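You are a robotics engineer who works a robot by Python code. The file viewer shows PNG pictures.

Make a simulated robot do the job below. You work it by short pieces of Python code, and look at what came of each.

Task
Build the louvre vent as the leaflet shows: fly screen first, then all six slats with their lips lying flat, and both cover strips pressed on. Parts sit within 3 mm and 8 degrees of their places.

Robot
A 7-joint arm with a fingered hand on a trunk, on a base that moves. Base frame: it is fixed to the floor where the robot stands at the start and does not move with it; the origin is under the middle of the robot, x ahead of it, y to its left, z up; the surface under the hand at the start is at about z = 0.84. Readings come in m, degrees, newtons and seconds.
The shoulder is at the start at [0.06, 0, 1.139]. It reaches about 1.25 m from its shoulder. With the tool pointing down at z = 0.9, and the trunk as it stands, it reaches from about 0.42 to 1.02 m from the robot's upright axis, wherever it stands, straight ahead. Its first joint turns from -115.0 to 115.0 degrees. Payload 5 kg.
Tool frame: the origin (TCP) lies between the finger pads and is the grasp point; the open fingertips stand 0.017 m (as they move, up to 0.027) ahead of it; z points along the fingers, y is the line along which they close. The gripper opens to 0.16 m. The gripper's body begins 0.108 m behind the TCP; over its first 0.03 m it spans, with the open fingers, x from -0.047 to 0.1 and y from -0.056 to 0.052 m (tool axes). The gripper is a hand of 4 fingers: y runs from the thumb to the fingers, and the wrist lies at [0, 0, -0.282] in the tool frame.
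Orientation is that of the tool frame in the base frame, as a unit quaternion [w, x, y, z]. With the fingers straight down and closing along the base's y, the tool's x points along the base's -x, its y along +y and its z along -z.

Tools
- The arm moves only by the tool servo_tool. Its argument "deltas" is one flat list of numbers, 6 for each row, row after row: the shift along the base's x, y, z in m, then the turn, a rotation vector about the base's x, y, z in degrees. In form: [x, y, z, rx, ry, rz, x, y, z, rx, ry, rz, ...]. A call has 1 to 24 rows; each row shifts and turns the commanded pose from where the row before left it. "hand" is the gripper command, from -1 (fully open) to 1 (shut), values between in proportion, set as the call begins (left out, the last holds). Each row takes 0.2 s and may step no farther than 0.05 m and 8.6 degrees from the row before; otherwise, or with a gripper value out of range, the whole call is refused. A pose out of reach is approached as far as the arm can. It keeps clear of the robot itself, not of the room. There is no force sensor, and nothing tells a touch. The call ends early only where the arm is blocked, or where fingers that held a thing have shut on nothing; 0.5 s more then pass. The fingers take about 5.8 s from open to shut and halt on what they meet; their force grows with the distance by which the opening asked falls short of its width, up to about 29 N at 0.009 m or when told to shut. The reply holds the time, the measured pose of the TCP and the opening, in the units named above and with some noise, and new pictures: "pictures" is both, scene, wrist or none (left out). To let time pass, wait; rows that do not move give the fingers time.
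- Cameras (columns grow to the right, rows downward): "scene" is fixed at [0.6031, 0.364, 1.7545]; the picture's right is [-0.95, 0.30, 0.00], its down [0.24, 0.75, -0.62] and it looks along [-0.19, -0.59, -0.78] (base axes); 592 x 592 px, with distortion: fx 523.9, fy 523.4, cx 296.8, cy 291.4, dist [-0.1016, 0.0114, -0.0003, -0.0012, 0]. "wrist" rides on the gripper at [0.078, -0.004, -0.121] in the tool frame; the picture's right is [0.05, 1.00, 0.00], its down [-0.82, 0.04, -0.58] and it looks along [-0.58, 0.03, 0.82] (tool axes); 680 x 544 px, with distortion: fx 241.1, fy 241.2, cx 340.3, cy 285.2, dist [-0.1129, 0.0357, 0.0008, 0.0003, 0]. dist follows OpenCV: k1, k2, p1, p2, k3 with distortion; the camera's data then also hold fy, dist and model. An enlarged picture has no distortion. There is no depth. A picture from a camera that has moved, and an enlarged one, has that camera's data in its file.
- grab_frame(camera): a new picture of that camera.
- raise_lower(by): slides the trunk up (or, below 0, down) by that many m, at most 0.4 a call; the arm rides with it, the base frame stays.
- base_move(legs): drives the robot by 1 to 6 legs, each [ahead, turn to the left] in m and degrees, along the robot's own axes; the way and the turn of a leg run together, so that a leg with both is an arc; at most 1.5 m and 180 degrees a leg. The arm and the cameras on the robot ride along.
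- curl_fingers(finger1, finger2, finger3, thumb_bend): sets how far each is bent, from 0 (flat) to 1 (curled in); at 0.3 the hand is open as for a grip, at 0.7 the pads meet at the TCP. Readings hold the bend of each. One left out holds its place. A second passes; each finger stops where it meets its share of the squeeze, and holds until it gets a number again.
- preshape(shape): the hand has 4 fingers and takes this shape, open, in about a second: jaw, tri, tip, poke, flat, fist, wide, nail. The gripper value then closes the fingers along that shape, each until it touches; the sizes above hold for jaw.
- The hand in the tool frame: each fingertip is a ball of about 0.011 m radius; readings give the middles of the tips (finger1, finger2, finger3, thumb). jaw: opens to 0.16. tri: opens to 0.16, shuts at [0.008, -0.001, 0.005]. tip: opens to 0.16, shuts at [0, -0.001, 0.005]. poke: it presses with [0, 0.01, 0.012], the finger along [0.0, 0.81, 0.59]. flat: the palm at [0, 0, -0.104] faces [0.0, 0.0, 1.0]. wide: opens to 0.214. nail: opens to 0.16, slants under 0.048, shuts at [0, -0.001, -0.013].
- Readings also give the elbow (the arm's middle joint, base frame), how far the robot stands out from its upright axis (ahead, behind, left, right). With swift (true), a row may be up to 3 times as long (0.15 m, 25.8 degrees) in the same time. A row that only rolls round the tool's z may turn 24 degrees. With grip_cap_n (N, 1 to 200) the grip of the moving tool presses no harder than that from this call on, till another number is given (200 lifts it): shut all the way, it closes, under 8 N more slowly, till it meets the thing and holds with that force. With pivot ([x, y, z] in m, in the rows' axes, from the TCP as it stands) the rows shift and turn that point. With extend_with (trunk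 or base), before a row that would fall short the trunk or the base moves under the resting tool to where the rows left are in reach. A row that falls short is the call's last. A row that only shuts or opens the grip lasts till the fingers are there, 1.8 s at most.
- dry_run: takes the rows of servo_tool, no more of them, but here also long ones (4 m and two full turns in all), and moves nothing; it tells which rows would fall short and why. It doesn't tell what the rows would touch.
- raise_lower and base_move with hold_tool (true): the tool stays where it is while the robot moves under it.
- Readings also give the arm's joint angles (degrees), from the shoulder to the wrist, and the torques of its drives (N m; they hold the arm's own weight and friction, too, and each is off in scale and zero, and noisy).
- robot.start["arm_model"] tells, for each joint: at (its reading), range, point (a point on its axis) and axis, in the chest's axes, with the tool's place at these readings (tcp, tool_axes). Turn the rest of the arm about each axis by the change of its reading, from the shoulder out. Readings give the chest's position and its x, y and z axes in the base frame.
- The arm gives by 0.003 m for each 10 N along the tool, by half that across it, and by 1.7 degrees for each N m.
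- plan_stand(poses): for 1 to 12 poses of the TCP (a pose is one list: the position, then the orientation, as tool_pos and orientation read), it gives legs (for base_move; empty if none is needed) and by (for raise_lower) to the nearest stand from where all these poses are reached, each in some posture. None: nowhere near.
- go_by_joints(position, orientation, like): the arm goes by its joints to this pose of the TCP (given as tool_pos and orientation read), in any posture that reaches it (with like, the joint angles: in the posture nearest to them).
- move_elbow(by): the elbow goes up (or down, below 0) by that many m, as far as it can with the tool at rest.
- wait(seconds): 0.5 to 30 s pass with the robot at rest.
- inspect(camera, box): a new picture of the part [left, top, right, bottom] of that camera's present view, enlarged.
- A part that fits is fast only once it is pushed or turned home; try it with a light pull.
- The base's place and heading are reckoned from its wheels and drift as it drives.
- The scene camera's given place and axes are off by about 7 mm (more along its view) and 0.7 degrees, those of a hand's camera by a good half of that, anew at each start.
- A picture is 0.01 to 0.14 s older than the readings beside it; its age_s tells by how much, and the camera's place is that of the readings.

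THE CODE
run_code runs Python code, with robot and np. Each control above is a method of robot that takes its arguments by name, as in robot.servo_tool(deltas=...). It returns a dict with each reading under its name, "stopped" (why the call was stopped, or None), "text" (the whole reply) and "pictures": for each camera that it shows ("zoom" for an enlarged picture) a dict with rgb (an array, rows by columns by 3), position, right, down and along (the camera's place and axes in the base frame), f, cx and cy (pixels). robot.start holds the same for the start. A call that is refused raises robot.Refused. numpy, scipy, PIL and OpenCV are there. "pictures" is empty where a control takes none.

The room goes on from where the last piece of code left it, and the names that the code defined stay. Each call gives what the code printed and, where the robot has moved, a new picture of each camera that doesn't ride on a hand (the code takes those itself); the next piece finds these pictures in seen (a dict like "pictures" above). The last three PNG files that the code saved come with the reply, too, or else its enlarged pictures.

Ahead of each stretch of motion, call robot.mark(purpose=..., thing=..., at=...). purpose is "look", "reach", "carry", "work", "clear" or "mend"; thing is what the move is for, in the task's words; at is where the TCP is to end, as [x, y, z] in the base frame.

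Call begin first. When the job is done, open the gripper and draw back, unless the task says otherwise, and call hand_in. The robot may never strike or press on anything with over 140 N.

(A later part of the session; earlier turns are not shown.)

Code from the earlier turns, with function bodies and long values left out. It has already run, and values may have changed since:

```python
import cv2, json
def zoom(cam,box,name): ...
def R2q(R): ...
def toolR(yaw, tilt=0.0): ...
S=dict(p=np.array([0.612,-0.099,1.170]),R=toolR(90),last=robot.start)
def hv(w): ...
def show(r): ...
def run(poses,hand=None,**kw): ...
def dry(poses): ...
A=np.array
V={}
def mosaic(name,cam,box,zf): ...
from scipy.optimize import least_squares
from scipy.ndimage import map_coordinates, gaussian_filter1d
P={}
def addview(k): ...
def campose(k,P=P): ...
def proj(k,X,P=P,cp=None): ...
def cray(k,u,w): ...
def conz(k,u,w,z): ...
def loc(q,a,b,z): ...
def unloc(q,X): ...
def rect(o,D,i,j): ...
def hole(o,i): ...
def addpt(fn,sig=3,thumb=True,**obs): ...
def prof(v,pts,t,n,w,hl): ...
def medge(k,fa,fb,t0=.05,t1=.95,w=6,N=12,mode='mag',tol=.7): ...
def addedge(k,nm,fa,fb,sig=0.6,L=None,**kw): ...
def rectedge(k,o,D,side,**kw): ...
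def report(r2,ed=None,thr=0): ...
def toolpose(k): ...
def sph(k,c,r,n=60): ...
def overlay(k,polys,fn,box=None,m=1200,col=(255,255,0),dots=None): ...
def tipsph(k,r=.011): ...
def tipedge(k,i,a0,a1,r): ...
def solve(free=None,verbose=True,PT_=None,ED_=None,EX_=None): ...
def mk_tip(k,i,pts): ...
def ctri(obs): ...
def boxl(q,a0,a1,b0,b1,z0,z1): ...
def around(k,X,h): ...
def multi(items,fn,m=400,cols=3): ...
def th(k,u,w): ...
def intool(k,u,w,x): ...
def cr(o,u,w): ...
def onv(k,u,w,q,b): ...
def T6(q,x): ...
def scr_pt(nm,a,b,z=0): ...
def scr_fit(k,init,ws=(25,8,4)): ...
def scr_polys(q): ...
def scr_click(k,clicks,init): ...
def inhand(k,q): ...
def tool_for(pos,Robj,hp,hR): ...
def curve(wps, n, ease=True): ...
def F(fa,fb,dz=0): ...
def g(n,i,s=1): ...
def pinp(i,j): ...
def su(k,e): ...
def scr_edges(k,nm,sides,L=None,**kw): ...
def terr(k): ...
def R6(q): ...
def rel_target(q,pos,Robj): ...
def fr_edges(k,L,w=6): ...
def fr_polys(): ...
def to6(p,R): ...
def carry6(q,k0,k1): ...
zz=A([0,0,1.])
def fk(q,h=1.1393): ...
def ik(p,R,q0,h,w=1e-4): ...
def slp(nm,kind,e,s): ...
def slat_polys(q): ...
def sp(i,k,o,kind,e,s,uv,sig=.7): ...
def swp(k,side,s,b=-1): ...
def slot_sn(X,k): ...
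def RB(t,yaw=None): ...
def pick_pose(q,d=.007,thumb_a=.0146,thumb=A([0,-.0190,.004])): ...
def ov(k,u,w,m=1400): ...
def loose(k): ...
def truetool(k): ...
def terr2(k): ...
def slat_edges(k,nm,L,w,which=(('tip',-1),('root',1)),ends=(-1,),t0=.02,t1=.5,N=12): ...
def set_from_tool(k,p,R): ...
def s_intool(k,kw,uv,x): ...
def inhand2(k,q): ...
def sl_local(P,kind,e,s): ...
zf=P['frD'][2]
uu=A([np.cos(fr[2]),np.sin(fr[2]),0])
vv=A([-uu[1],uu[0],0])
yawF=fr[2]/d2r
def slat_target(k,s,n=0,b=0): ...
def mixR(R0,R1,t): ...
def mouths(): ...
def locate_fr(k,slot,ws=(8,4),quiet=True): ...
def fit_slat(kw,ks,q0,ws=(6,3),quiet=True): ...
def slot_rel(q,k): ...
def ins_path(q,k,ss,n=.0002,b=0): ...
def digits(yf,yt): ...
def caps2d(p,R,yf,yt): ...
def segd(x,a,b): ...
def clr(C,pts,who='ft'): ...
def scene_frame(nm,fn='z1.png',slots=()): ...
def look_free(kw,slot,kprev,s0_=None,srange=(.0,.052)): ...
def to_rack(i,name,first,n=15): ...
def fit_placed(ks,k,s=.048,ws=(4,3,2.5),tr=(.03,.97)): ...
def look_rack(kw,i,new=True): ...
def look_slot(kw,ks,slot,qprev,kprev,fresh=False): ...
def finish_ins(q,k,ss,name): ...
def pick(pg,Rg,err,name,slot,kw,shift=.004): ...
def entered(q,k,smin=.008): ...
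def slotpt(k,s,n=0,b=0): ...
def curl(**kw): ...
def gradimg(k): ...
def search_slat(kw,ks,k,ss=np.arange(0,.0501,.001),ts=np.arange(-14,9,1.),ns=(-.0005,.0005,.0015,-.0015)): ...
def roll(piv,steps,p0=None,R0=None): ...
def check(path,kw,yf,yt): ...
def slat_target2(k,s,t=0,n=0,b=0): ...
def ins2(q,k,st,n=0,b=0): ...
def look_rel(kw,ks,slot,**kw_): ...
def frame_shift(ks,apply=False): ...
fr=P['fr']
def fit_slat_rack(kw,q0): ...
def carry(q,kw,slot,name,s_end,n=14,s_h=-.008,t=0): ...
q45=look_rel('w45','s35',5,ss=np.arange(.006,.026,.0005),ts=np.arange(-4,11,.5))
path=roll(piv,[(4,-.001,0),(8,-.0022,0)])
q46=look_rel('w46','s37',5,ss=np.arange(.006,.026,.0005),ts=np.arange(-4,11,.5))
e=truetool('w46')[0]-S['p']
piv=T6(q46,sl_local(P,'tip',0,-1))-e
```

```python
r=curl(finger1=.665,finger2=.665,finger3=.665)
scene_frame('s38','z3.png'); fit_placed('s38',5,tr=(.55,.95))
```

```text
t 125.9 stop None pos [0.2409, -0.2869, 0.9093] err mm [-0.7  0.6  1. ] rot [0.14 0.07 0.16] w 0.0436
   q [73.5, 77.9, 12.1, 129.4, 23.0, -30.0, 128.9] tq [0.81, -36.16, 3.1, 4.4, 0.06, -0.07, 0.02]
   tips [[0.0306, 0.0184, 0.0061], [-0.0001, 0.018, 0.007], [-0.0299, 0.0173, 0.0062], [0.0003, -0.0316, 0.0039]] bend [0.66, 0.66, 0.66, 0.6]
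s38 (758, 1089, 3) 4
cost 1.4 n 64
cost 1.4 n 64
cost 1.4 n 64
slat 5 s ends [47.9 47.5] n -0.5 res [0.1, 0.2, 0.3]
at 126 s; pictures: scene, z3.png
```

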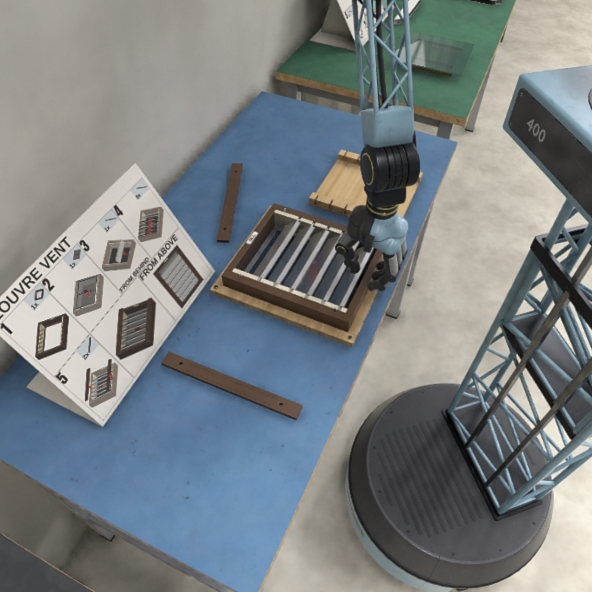

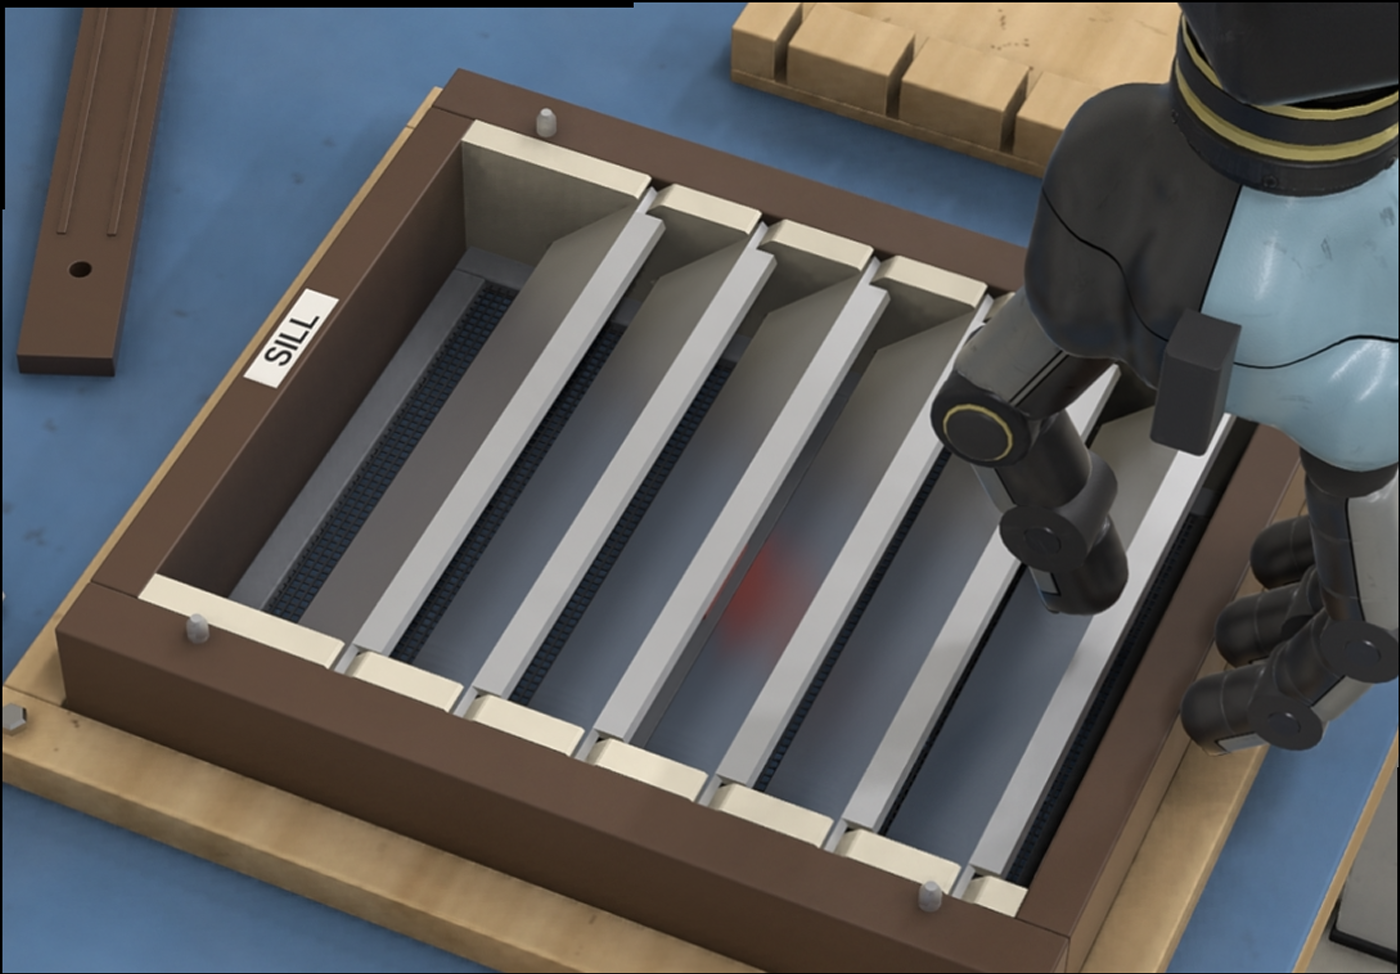

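```python
r=robot.grab_frame(camera='scene')
from PIL import Image
Image.fromarray(r['pictures']['scene']['rgb']).resize((1184,1184),Image.LANCZOS).save('a.png')
r=robot.grab_frame(camera='wrist')
Image.fromarray(r['pictures']['wrist']['rgb']).resize((1360,1088),Image.LANCZOS).save('b.png')
print(r['text'])
import os; print(sorted(os.listdir('.'))); print(os.getcwd())
```

```text
taken
['.link', '.mark', '.new', '.shown', 'a.png', 'b.png', 'now.json', 'pics', 'printed.txt', 'w0.png', 'z1.png', 'z2.png', 'z3.png']
/workdir/runs/start0
at 126 s; pictures: a.png, b.png
```

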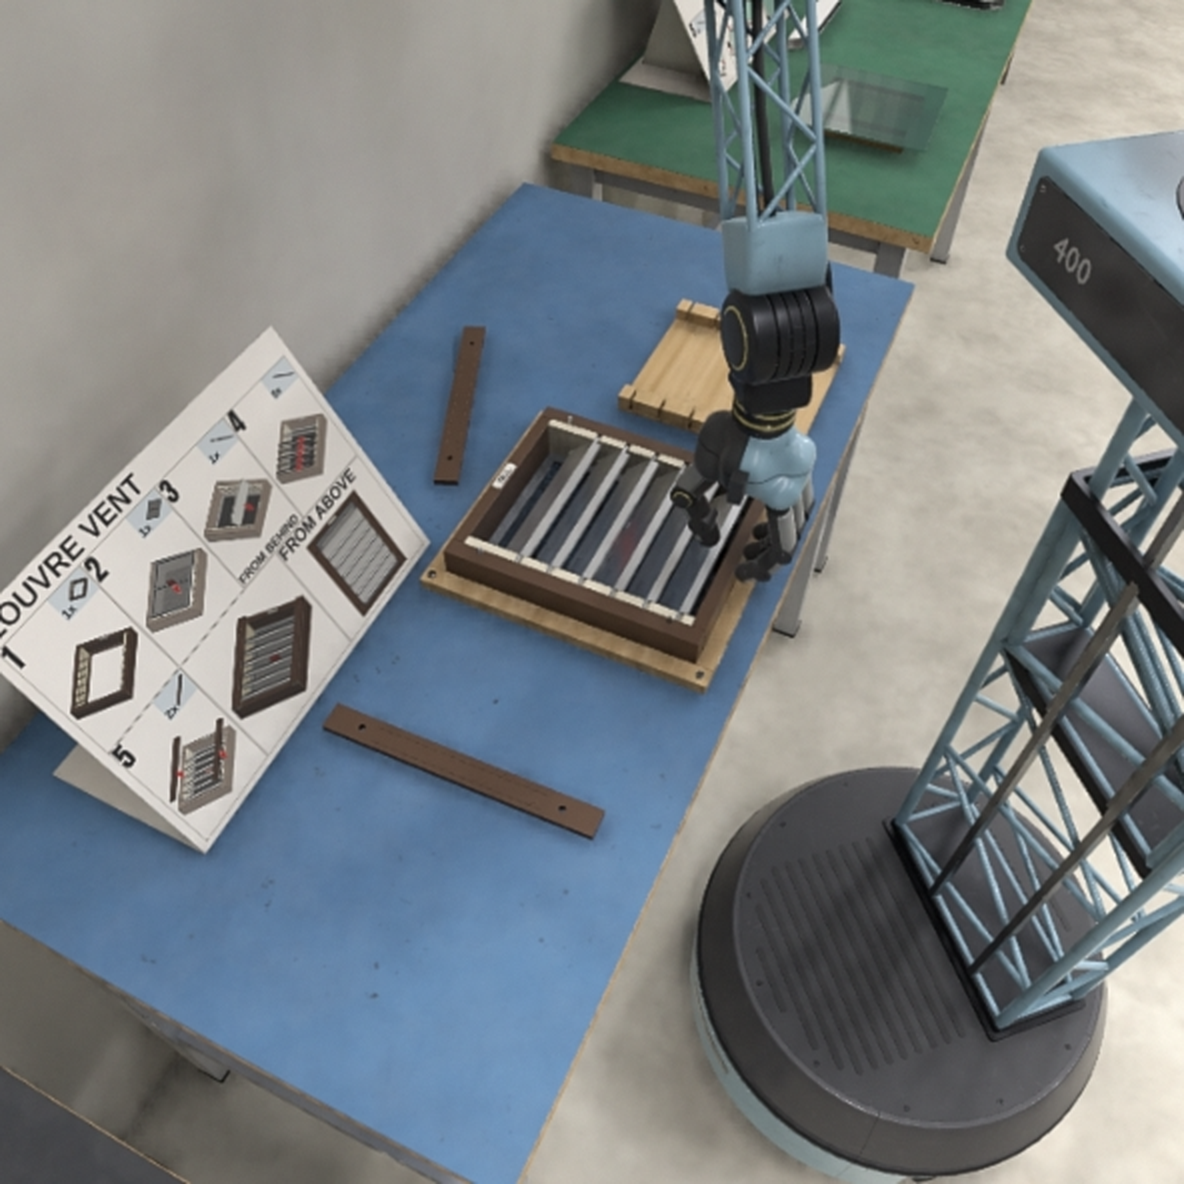

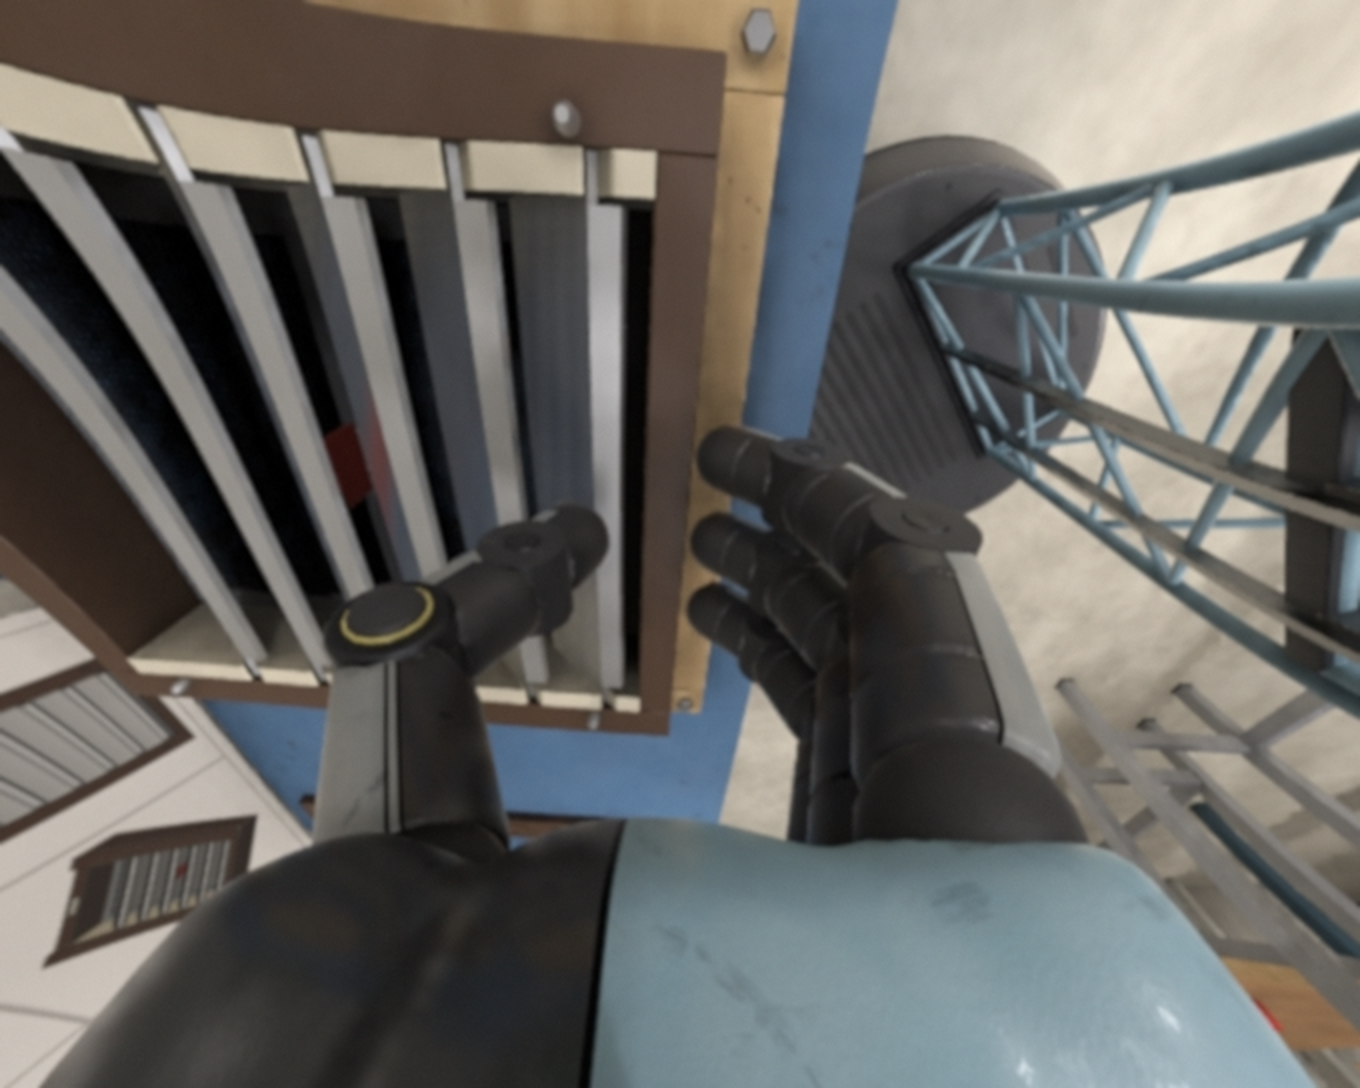

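```python
def st_polys(o):
    q=P[o]; D=P['stD']
    pl=boxl(q,-D[0],D[0],-D[1],D[1],0.839,D[2])
    for sg in(1,-1):
        pl.append([loc(q,sg*D[3]+.0033*np.cos(a),.0033*np.sin(a),D[2]) for a in np.linspace(0,2*np.pi,17)])
    return pl
mosaic('s39','scene',[150,340,315,430],6); overlay('s39',st_polys('st1'),'z1.png',m=1400)
mosaic('s40','scene',[180,150,280,250],6); overlay('s40',st_polys('st2'),'z2.png',m=1200)
zoom('scene',[45,325,135,415],'z3.png')
```

```text
s39 (603, 1005, 3) 2
s40 (611, 613, 3) 4
at 126 s; pictures: z1.png, z2.png, z3.png
```

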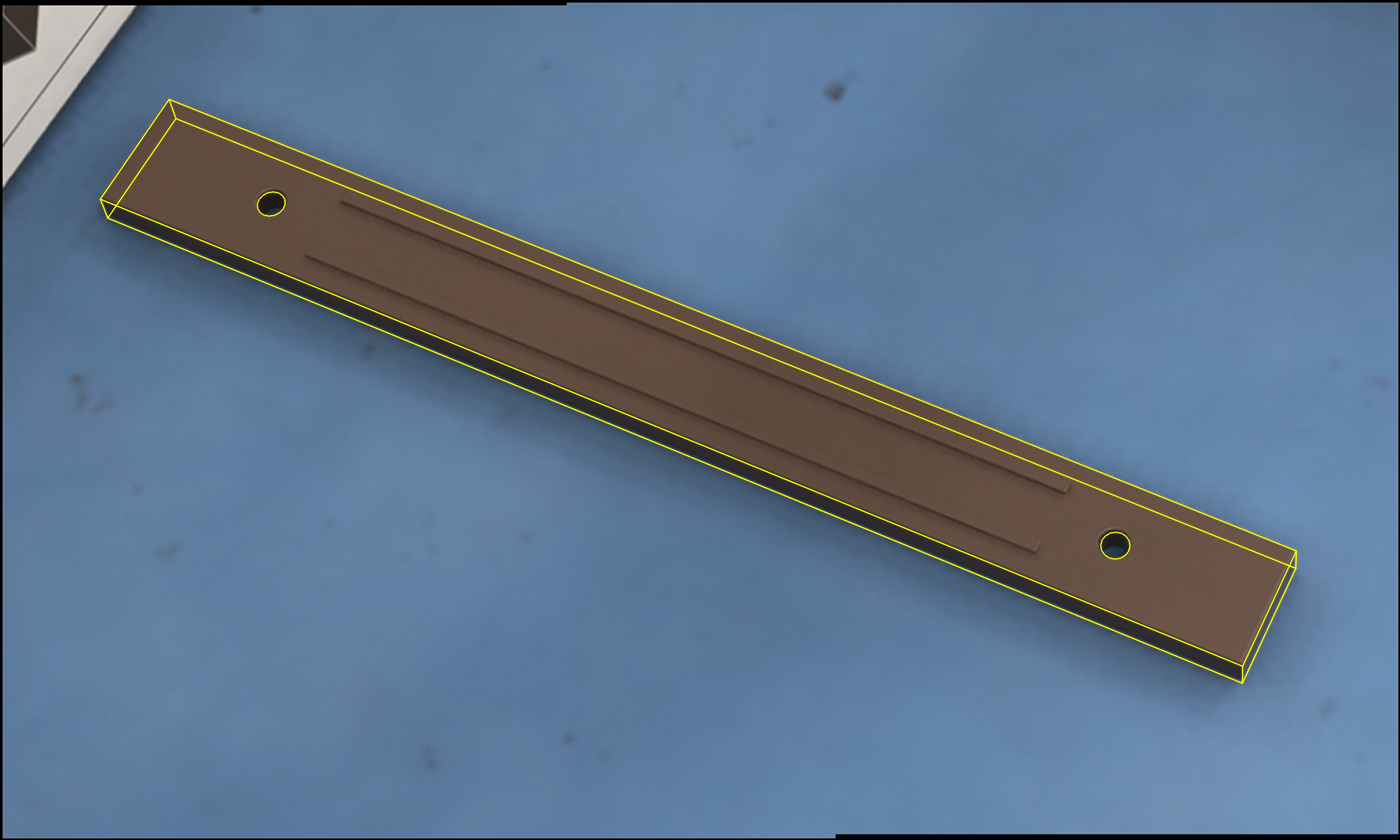

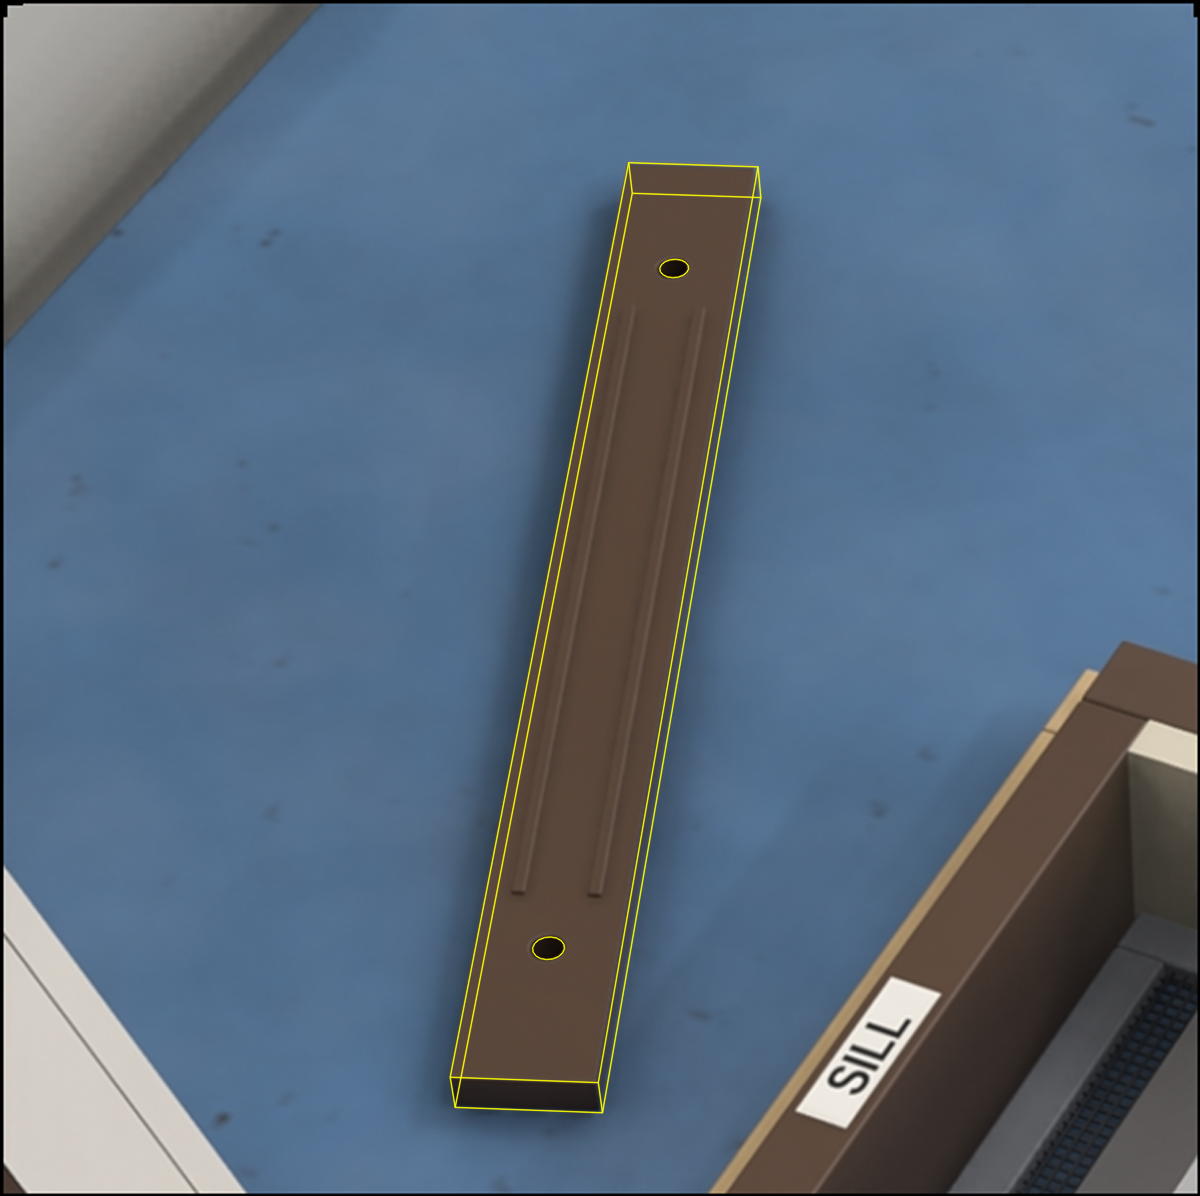

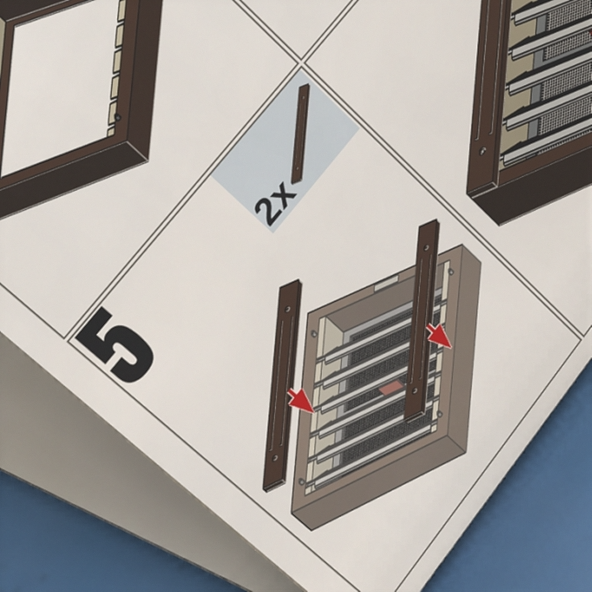

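```python
y1=np.degrees(P['st1'][2])-90; y2=np.degrees(P['st2'][2])-90; print(y1,y2,yawF)
c1=A([*P['st1'][:2],0]); c2=A([*P['st2'][:2],0]); cf=A([*P['fr'][:2],0])
ps=[(S['p']+[0,0,.05],S['R']),(c1+[0,0,.95],toolR(y1)),(c1+[0,0,.84],toolR(y1)),(c1+[0,0,.93],toolR(y1)),(cf+vv*.1132+[0,0,.93],toolR(yawF-90)),(cf+vv*.1132+[0,0,.89],toolR(yawF-90)),
(cf+vv*.1132-uu*.11+[0,0,.89],toolR(yawF-90)),(cf+vv*.1132+uu*.11+[0,0,.89],toolR(yawF-90)),(c2+[0,0,.95],toolR(y2)),(c2+[0,0,.84],toolR(y2)),(c2+[0,0,.93],toolR(y2)),(cf-vv*.1132+[0,0,.89],toolR(yawF-90)),(cf-vv*.1132-uu*.11+[0,0,.89],toolR(yawF-90)),(cf-vv*.1132+uu*.11+[0,0,.89],toolR(yawF-90))]
r=dry(ps)
for p,R in ps: print(p.round(3),np.hypot(*p[:2]).round(3))
```

```text
-130.1953173975787 -199.30300387460937 -41.31712580552981
every row is in reach
fingertips at the last pose, as now bent (base frame): [[0.365, -0.571, 0.885], [0.342, -0.551, 0.884], [0.32, -0.531, 0.885], [0.375, -0.513, 0.887]]
[ 0.242 -0.288  0.958] 0.376
[ 0.58  -0.142  0.95 ] 0.598
[ 0.58  -0.142  0.84 ] 0.598
[ 0.58  -0.142  0.93 ] 0.598
[ 0.422 -0.295  0.93 ] 0.515
[ 0.422 -0.295  0.89 ] 0.515
[ 0.339 -0.223  0.89 ] 0.406
[ 0.505 -0.368  0.89 ] 0.625
[ 0.466 -0.665  0.95 ] 0.811
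[ 0.466 -0.665  0.84 ] 0.811
[ 0.466 -0.665  0.93 ] 0.811
[ 0.272 -0.465  0.89 ] 0.539
[ 0.19  -0.393  0.89 ] 0.436
[ 0.355 -0.538  0.89 ] 0.645
at 126 s; pictures: scene
```

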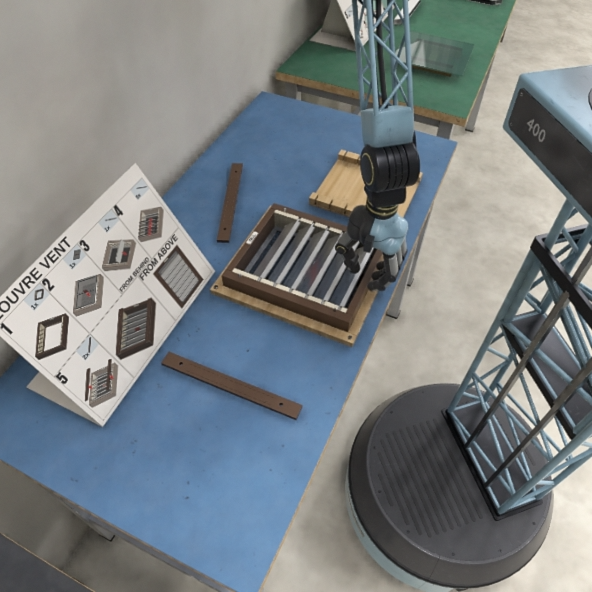

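```python
p1=S['p']+[0,0,.055]
robot.mark(purpose='clear',thing='sixth slat',at=[float(x) for x in p1])
r=run(curve([(p1,S['R'])],4))
tgt=c1+[0,0,.885]
robot.mark(purpose='reach',thing='first cover strip',at=[float(x) for x in c1+[0,0,.843]])
r=robot.preshape(shape='nail'); S['last']=r; show(r); print(r['text'])
```

```text
max row 0.0172 0.0
t 127.1 stop None pos [0.2416, -0.2866, 0.965] err mm [0.  0.9 1.7] rot [0.1  0.17 0.06] w 0.0441
   q [73.0, 70.9, 12.4, 134.8, 24.3, -28.4, 129.6] tq [0.71, -34.9, 2.59, 3.14, 0.02, 0.05, -0.04]
   tips [[0.0306, 0.0184, 0.0061], [0.0002, 0.0195, 0.0074], [-0.0302, 0.0186, 0.0064], [0.0001, -0.033, 0.0034]] bend [0.66, 0.66, 0.66, 0.6]
t 128.0 stop None pos [0.2415, -0.2867, 0.9646] err mm [-0.1  0.8  1.3] rot [0.1  0.17 0.16] w 0.1597
   q [73.0, 70.9, 12.4, 134.7, 24.3, -28.3, 129.5] tq [0.34, -35.49, 2.51, 3.71, 0.04, -0.05, 0.02]
   tips [[0.0295, 0.1144, -0.006], [-0.0001, 0.0879, 0.0073], [-0.0301, 0.1159, -0.0068], [-0.0003, -0.0889, 0.0053]] bend [0.11, 0.31, 0.08, 0.32]
t: 128.0
tool_pos: [0.2415, -0.2867, 0.9646]
orientation: [0.003, -0.421, 0.907, -0.008]
width: 0.1597
shape: nail
bend: [0.11, 0.31, 0.08, 0.32]
fingertips: [[0.0295, 0.1144, -0.006], [-0.0001, 0.0879, 0.0073], [-0.0301, 0.1159, -0.0068], [-0.0003, -0.0889, 0.0053]]
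joint angles: [73.0, 70.9, 12.4, 134.7, 24.3, -28.3, 129.5]
joint torques: [0.34, -35.49, 2.51, 3.71, 0.04, -0.05, 0.02]
elbow: [0.2115, -0.4616, 1.6711]
trunk travel left (down, up): [-0.904, 0.086]
robot x, y, heading: [-0.002, 0.0009, -0.1]
stands out: [0.33, 0.31, 0.35, 0.554]
chest position: [-0.0007, -0.0001, 1.5488]
chest axes: [[1.0, 0.0, 0.0], [0.0, 1.0, 0.0002], [0.0, -0.0002, 1.0]]
at 128 s; pictures: scene
```

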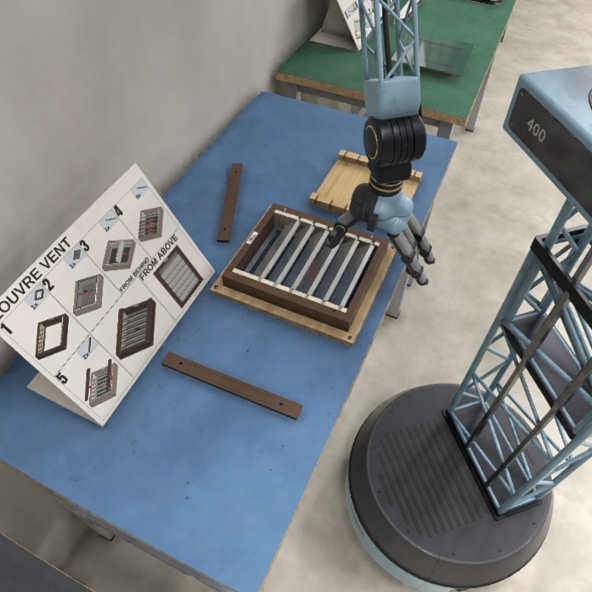

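```python
R1=toolR(y1); p0=S['p'].copy(); tgt=c1+[0,0,.875]
ps=curve([(p0+(tgt-p0)*[.45,.45,0]+[0,0,.004],mixR(S['R'],R1,.5)),(p0+(tgt-p0)*[.9,.9,0]+[0,0,-.025],mixR(S['R'],R1,.96)),(tgt,R1)],21)
for p,R in ps[::2]:
    t=p+R.apply([0,.125,-.005]); print(p.round(3),'idle tip u,v,z',round((t-cf)@uu,3),round((t-cf)@vv,3),round(t[2],3))
r=run(ps,hand=hv(.042))
mosaic('w47','wrist',[130,20,560,440],3); addview('w47'); overlay('w47',st_polys('st1'),'z1.png',m=1300)
mosaic('s41','scene',[150,300,315,430],6); overlay('s41',[],'z2.png',m=1400)
```

```text
max row 0.0299 5.22
[ 0.247 -0.285  0.964] idle tip u,v,z -0.263 -0.0 0.966
[ 0.276 -0.273  0.965] idle tip u,v,z -0.247 0.009 0.968
[ 0.31  -0.258  0.967] idle tip u,v,z -0.224 0.021 0.97
[ 0.346 -0.243  0.967] idle tip u,v,z -0.197 0.036 0.97
[ 0.382 -0.227  0.967] idle tip u,v,z -0.167 0.053 0.971
[ 0.42  -0.211  0.966] idle tip u,v,z -0.132 0.075 0.97
[ 0.46  -0.194  0.962] idle tip u,v,z -0.094 0.103 0.966
[ 0.5   -0.177  0.954] idle tip u,v,z -0.054 0.134 0.959
[ 0.537 -0.161  0.942] idle tip u,v,z -0.014 0.166 0.947
[ 0.567 -0.148  0.908] idle tip u,v,z 0.011 0.195 0.913
[ 0.58  -0.142  0.875] idle tip u,v,z 0.02 0.208 0.88
t 132.8 stop None pos [0.5785, -0.1405, 0.8763] err mm [-1.9  1.9  1.3] rot [0.01 0.36 0.21] w 0.0412
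   q [14.9, 77.0, -0.2, 103.0, 19.8, 0.3, 95.3] tq [0.64, -44.15, -0.06, -2.58, -0.03, -0.03, -0.01]
   tips [[0.03, 0.1254, -0.0156], [0.0005, 0.0315, -0.0121], [-0.0288, 0.123, -0.0116], [-0.0003, -0.0341, -0.0145]] bend [0.02, 0.64, 0.02, 0.5]
w47 (1383, 1443, 3) 9
s41 (795, 1008, 3) 4
at 133 s; pictures: scene, z1.png, z2.png
```

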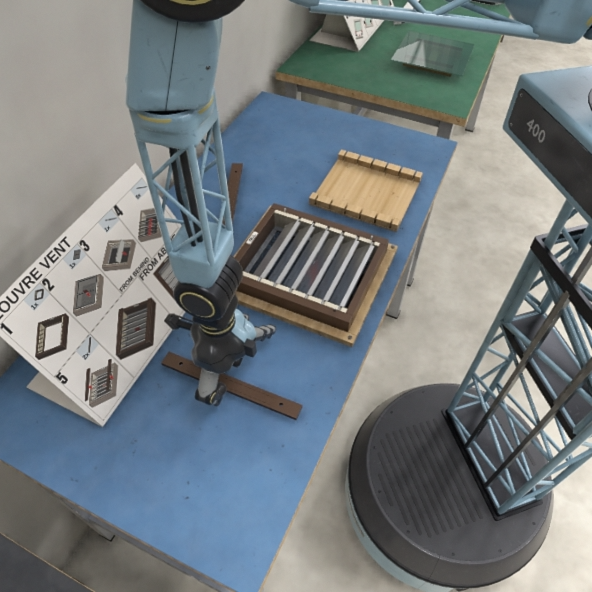

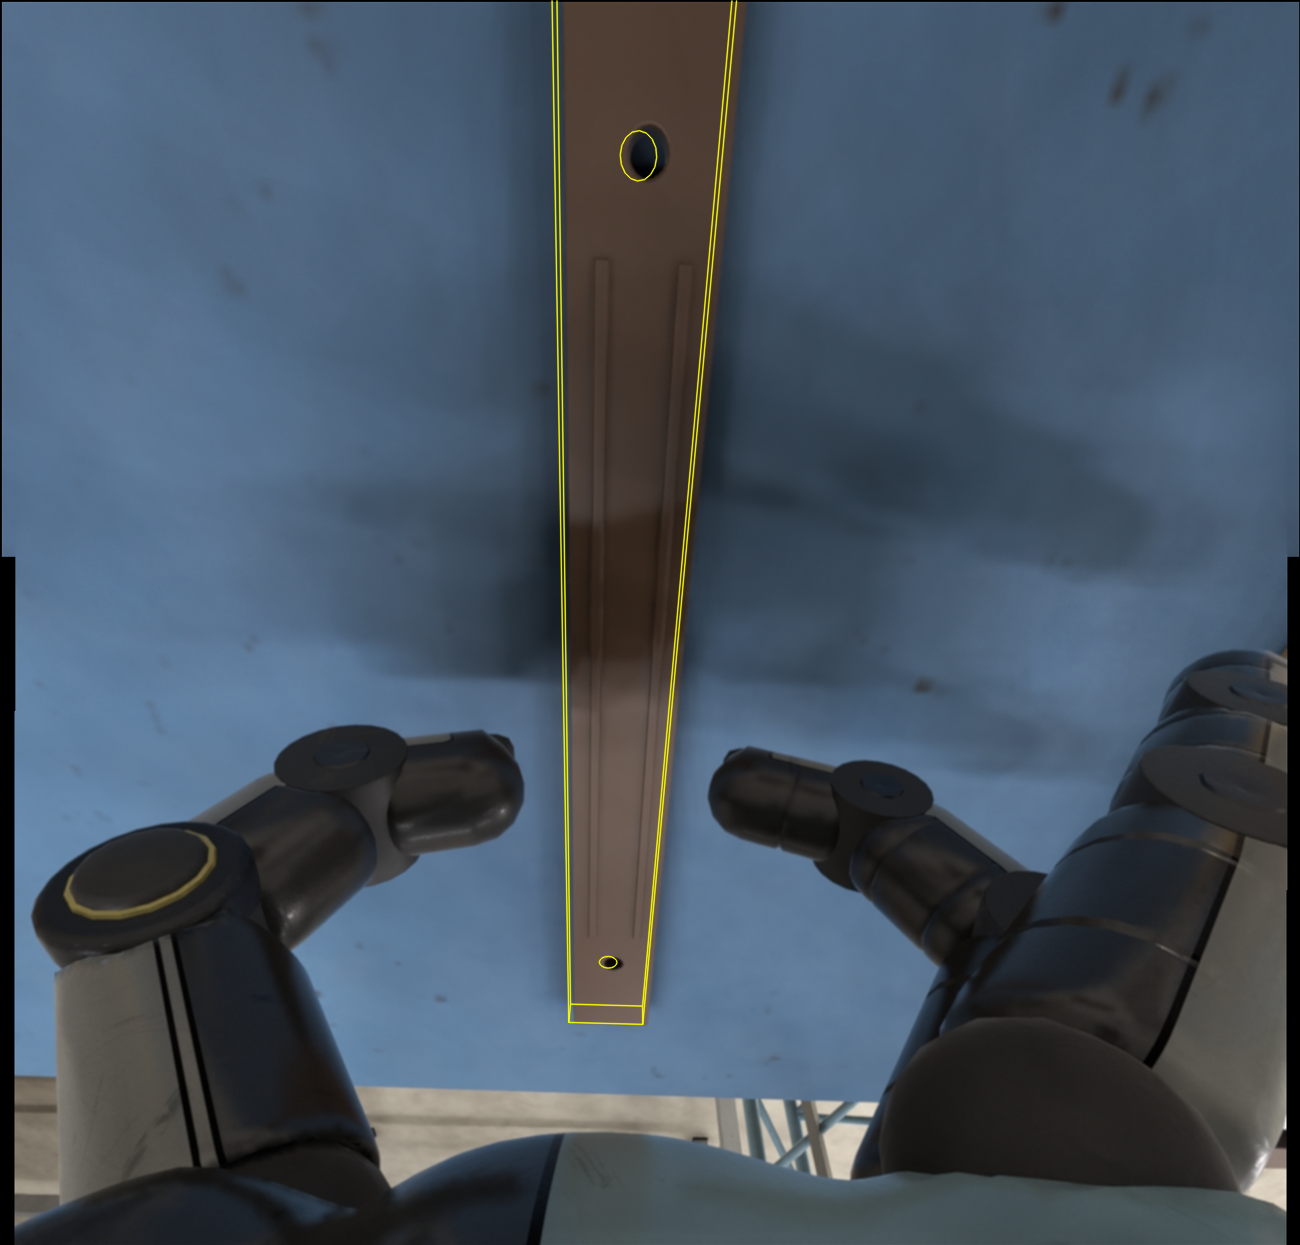

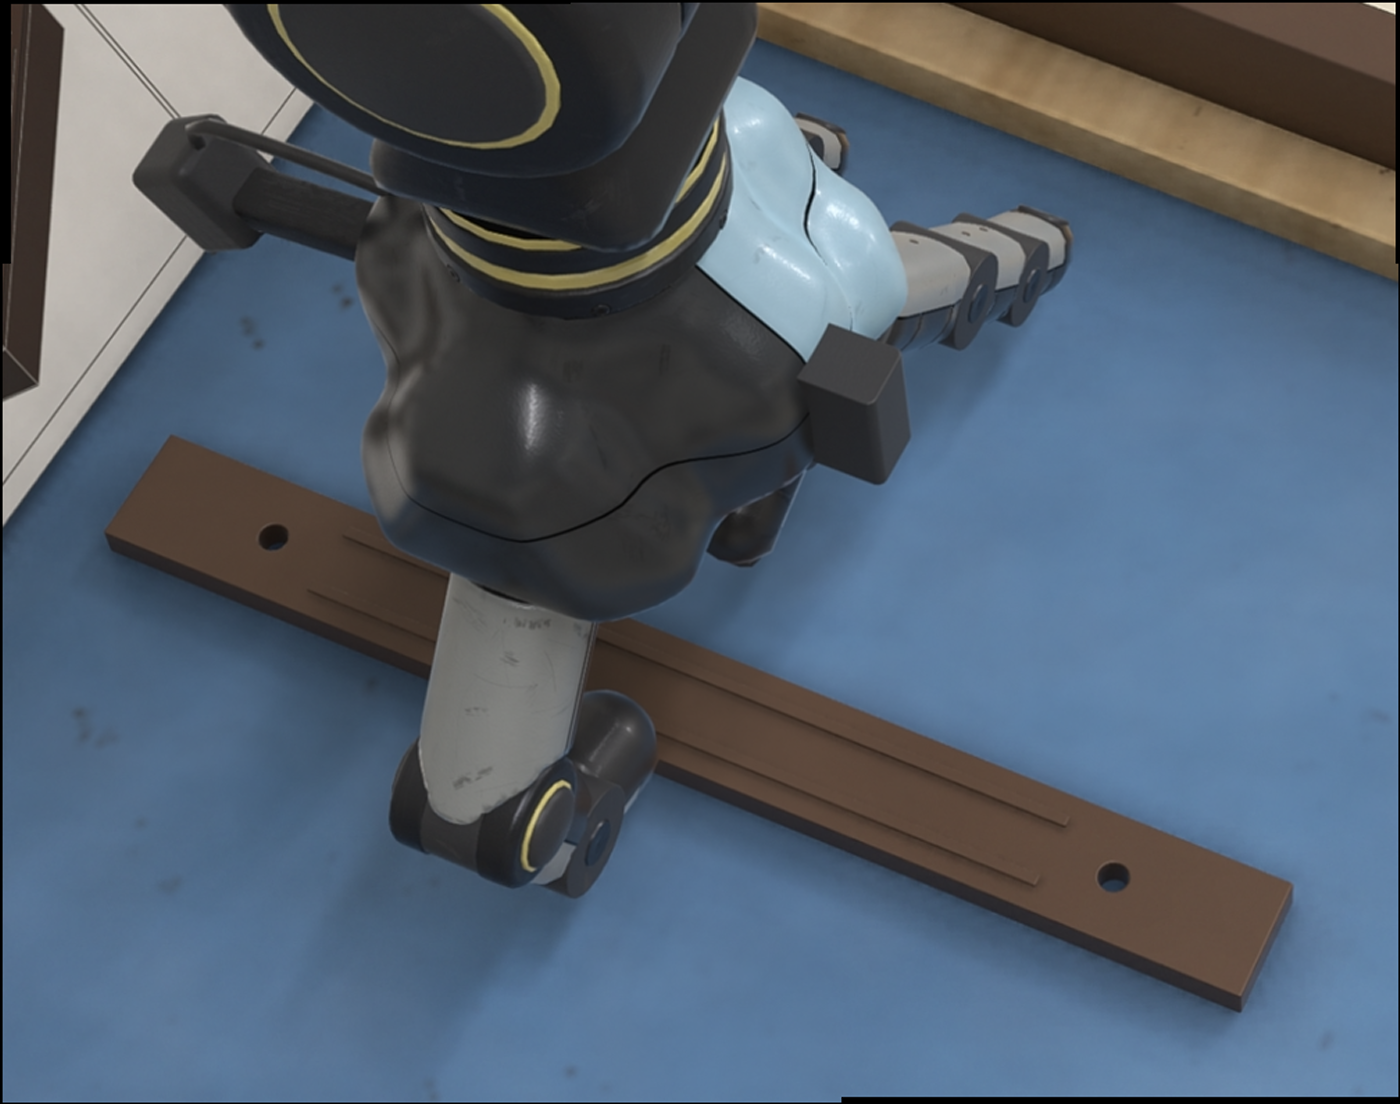

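```python
scene_frame('s42','z1.png'); frame_shift('s42',True)
for k in range(6): fit_placed('s42',k)
mosaic('w48','wrist',[215,225,445,315],6); addview('w48'); overlay('w48',[],'z2.png',m=1500)
```

```text
s42 (758, 1089, 3) 4
cost 0.9 n 71
cost 1.0 n 75
no edge s42 c1
cost 0.8 n 63
no edge s42 c1
cost 0.7 n 64
frame shift u,v mm -0.94 -0.04 yaw 0.038
cost 1.7 n 82
cost 1.7 n 83
cost 1.7 n 83
slat 0 s ends [47.9 48.6] n -0.5 res [0.2, 0.1, 0.1, 0.3]
cost 1.2 n 64
cost 1.2 n 64
cost 1.2 n 64
slat 1 s ends [47.7 48.5] n -0.4 res [0.1, 0.2, 0.3]
cost 1.1 n 64
cost 1.2 n 64
cost 1.2 n 64
slat 2 s ends [47.6 48.4] n -0.4 res [0.1, 0.2, 0.3]
cost 1.3 n 64
cost 1.3 n 64
cost 1.3 n 64
slat 3 s ends [47.6 48.1] n -0.4 res [0.1, 0.2, 0.3]
cost 1.3 n 64
cost 1.3 n 64
cost 1.3 n 64
slat 4 s ends [47.6 48. ] n -0.5 res [0.1, 0.2, 0.3]
cost 1.8 n 59
cost 1.7 n 64
cost 1.7 n 64
slat 5 s ends [47.6 47.8] n -0.5 res [0.1, 0.3, 0.3]
w48 (566, 1425, 3) 3
at 133 s; pictures: z1.png, z2.png
```

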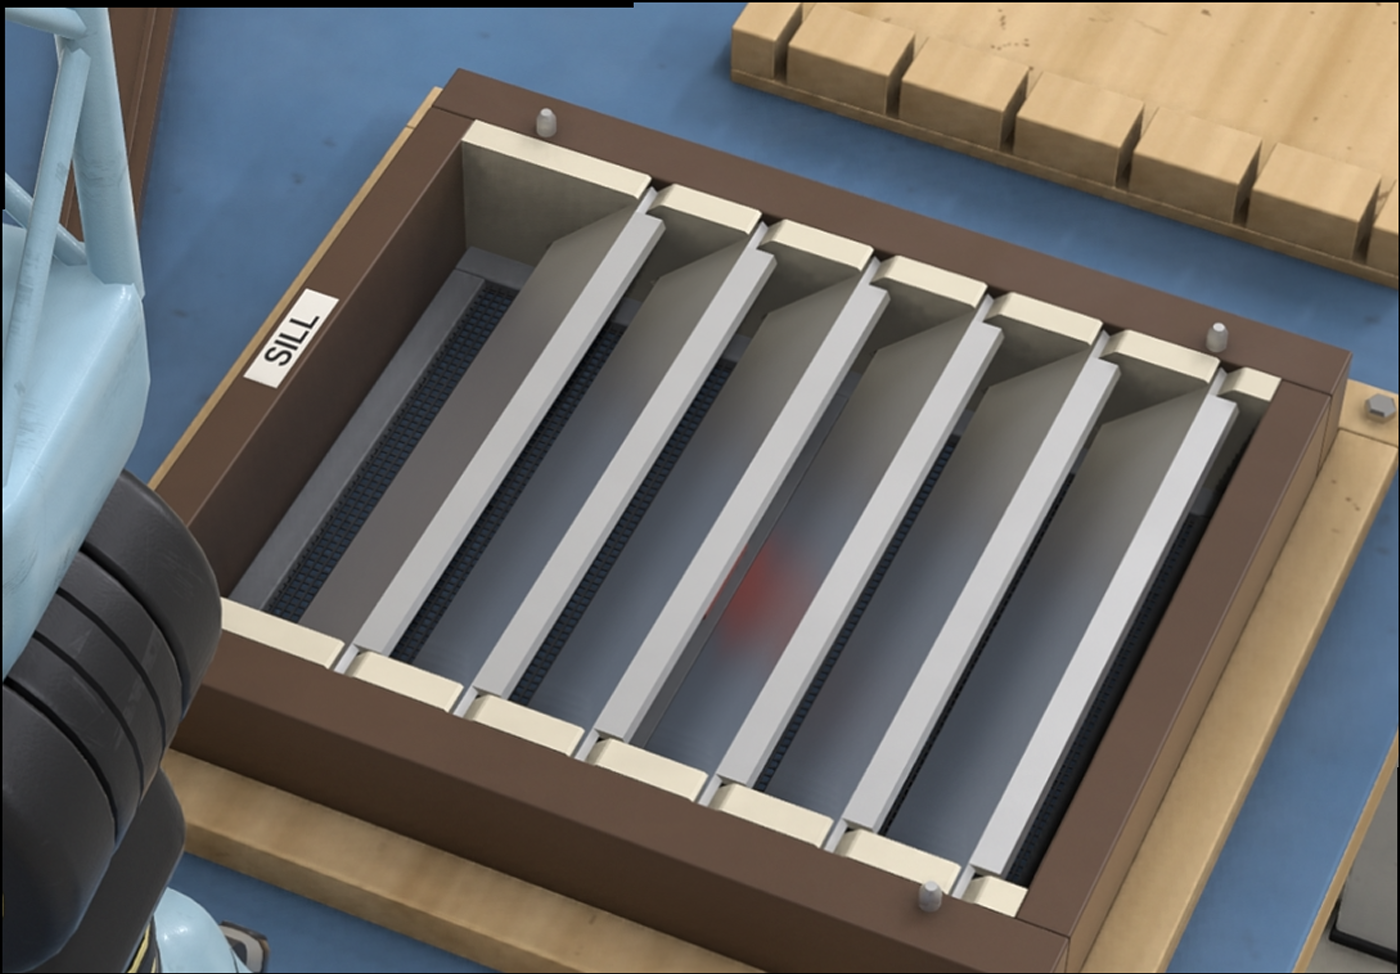

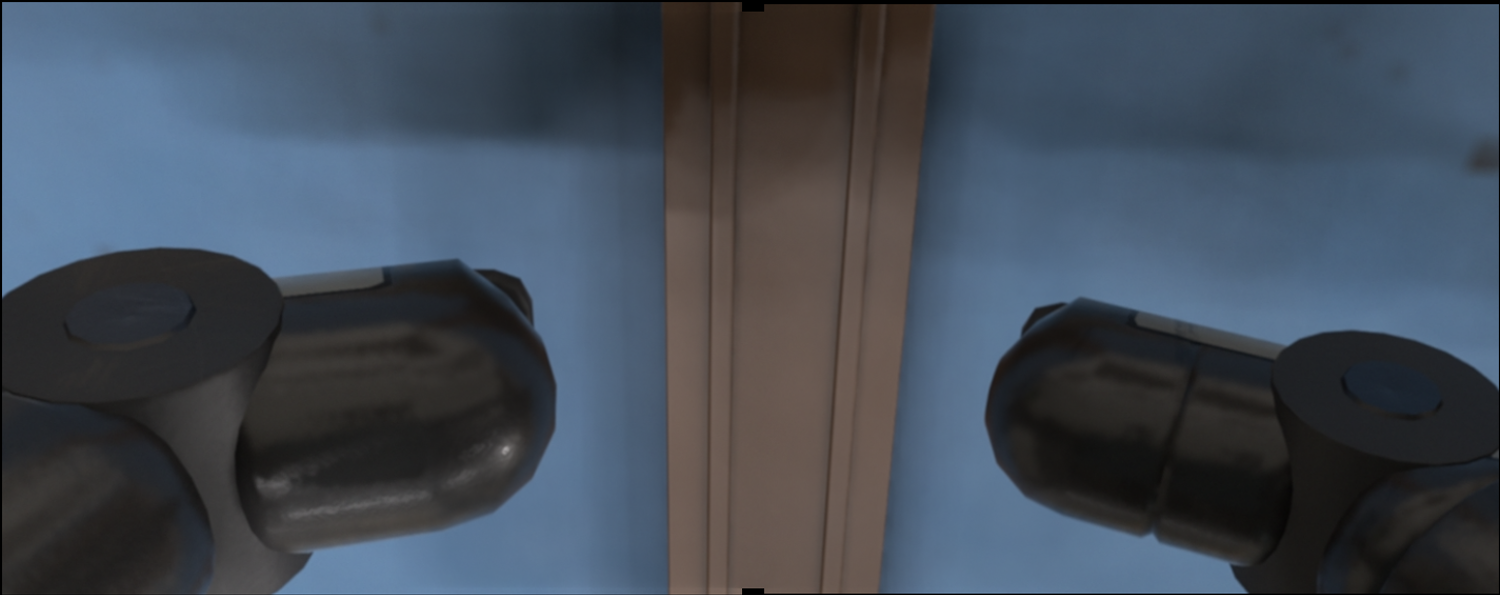

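```python
def hole_centre(k,X,rad=.0036,N=32,w=None,nrm=zz):
    # fit the rim of a hole round X (on a level plane); returns pixel of its centre
    v=V[k]; X=X.copy()
    for it,ww in enumerate((.0022,.0010,.0007)):
        pts=[]
        for a in np.linspace(0,2*np.pi,N,endpoint=False):
            d=A([np.cos(a),np.sin(a),0]); s=np.linspace(rad-ww,rad+ww,41); U=proj(k,X+s[:,None]*d).astype(np.float32)
            I=cv2.remap(v['rgb'].astype(np.float32),U[:,0][None],U[:,1][None],cv2.INTER_CUBIC)[0]
            gr=gaussian_filter1d(I[:,0],2,order=1,mode='nearest'); j=np.argmax(gr)
            if 0<j<40: pts.append((X+s[j]*d)[:2])
        pts=A(pts); o=least_squares(lambda c:(np.linalg.norm(pts-c[:2],axis=1)-c[2])*1e3,[*X[:2],rad],loss='soft_l1',f_scale=.15,x_scale=1e-3)
        X[:2]=o.x[:2]; rad=o.x[2]
    print('hole r mm',round(rad*1e3,2),'rms',round(float(o.fun.std()),2),len(pts)); return proj(k,X)[0]
k='w47'; loose(k)
for w in (14,5):
    L=[]
    rectedge(k,'st1','stD','+v',w=w,N=40,L=L,mode='blue'); rectedge(k,'st1','stD','-v',w=w,N=40,L=L,mode='blue'); rectedge(k,'st1','stD','-u',w=5,N=5,L=L,mode='blue',t0=.15,t1=.85)
    pt=[] if w>5 else [(k,hole('st1',i),hole_centre(k,hole('st1',i)(P)),.7) for i in (1,-1)]
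    r1,r2=solve(['n_'+k],False,pt,L,[])
print(r1); report(r2,L,thr=0); terr2(k); print(truetool(k)[0])
P['n_w48']=P['n_w47'].copy(); k='w48'; tp,tR=truetool(k)
def on_x(k,u,v,x):
    tp,tR=truetool(k); o,d=cray(k,u,v); o=tR.inv().apply(o-tp); d=tR.inv().apply(d); return (o+d*(x-o[0])/d[0])
for nm,u,v,xs in (('thDIP',129,315,(.012,.013,.014)),('fDIP',1392,387,(.010,.011,.012)),('thnail',520,278,(.008,.009,.010,.011)),('fnail',1033,310,(.006,.007,.008,.009))):
    for x in xs: print(nm,(on_x(k,*ov(k,u,v,1500),x)*1e3).round(1))
```

```text
cost 0.4 n 89
hole r mm 3.55 rms 0.13 32
hole r mm 3.4 rms 0.17 32
cost 2.7 n 93
[array([-0.6306,  0.1386]), array([-0.2107, -1.3015])]
w47 st1stD+v 39 ends 0.4 -0.0 mean 0.3
w47 st1stD-v 39 ends -0.4 -0.5 mean -0.4
w47 st1stD-u 5 ends 0.1 0.1 mean 0.1
w47 vis-cmd (u,v,z) mm [-2.7  0.8  2. ] [-0.13  0.    0.14] read-cmd [-2.7  0.2  1.3] cam-cmd [-1.9 -1.   2.5]
[ 0.5789 -0.14    0.877 ]
thDIP [ 12.  -57.3 -18.4]
thDIP [ 13.  -56.6 -19.9]
thDIP [ 14.  -55.8 -21.5]
fDIP [ 10.   56.  -19.1]
fDIP [ 11.   55.3 -20.6]
fDIP [ 12.   54.5 -22.1]
thnail [  8.  -25.7  -2.8]
thnail [  9.  -25.3  -4.4]
thnail [ 10.  -25.   -6.1]
thnail [ 11.  -24.7  -7.7]
fnail [ 6.  25.7 -1.7]
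fnail [ 7.  25.4 -3.3]
fnail [ 8.  25.1 -4.9]
fnail [ 9.  24.8 -6.6]
at 133 s; pictures: none, as the robot has not moved
```

```python
pg=c1+uu*.002-vv*.0004+[0,0,.8365]
r=run(curve([(pg+[0,0,.015],R1),(pg,R1)],6))
mosaic('w49','wrist',[215,20,445,440],3); addview('w49')
r=run([(pg,R1)],hand=1.0,grip_cap_n=7)
mosaic('w50','wrist',[215,225,445,315],6); addview('w50'); overlay('w50',[],'z2.png',m=1500)
overlay('w49',st_polys('st1'),'z1.png',m=1200)
zoom('scene',[170,350,270,450],'z3.png')
```

```text
max row 0.0096 0.0
t 134.2 stop None pos [0.5808, -0.1427, 0.8373] err mm [-0.8  1.4  0.8] rot [0.01 0.36 0.21] w 0.0412
   q [15.3, 81.3, -0.1, 98.9, 20.1, 0.1, 94.8] tq [0.48, -42.64, -0.12, -1.66, 0.11, 0.15, 0.03]
   tips [[0.03, 0.1254, -0.0156], [0.0005, 0.0315, -0.0121], [-0.0288, 0.123, -0.0116], [-0.0003, -0.0341, -0.0145]] bend [0.02, 0.64, 0.02, 0.5]
w49 (1371, 783, 3) 6
t 135.9 stop None pos [0.579, -0.1449, 0.8395] err mm [-2.6 -0.8  3. ] rot [-0.56  0.81 -0.05] w 0.0248
   q [14.3, 81.2, -1.0, 98.9, 20.5, 0.6, 95.2] tq [-0.33, -42.94, 1.32, -3.97, 0.08, -0.06, 0.12]
   tips [[0.0297, 0.116, -0.008], [0.0003, 0.0215, -0.0127], [-0.0301, 0.1157, -0.0069], [-0.0007, -0.0263, -0.0141]] bend [0.09, 0.7, 0.09, 0.53]
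w50 (566, 1425, 3) 3
at 136 s; pictures: scene, z2.png, z1.png, z3.png
```

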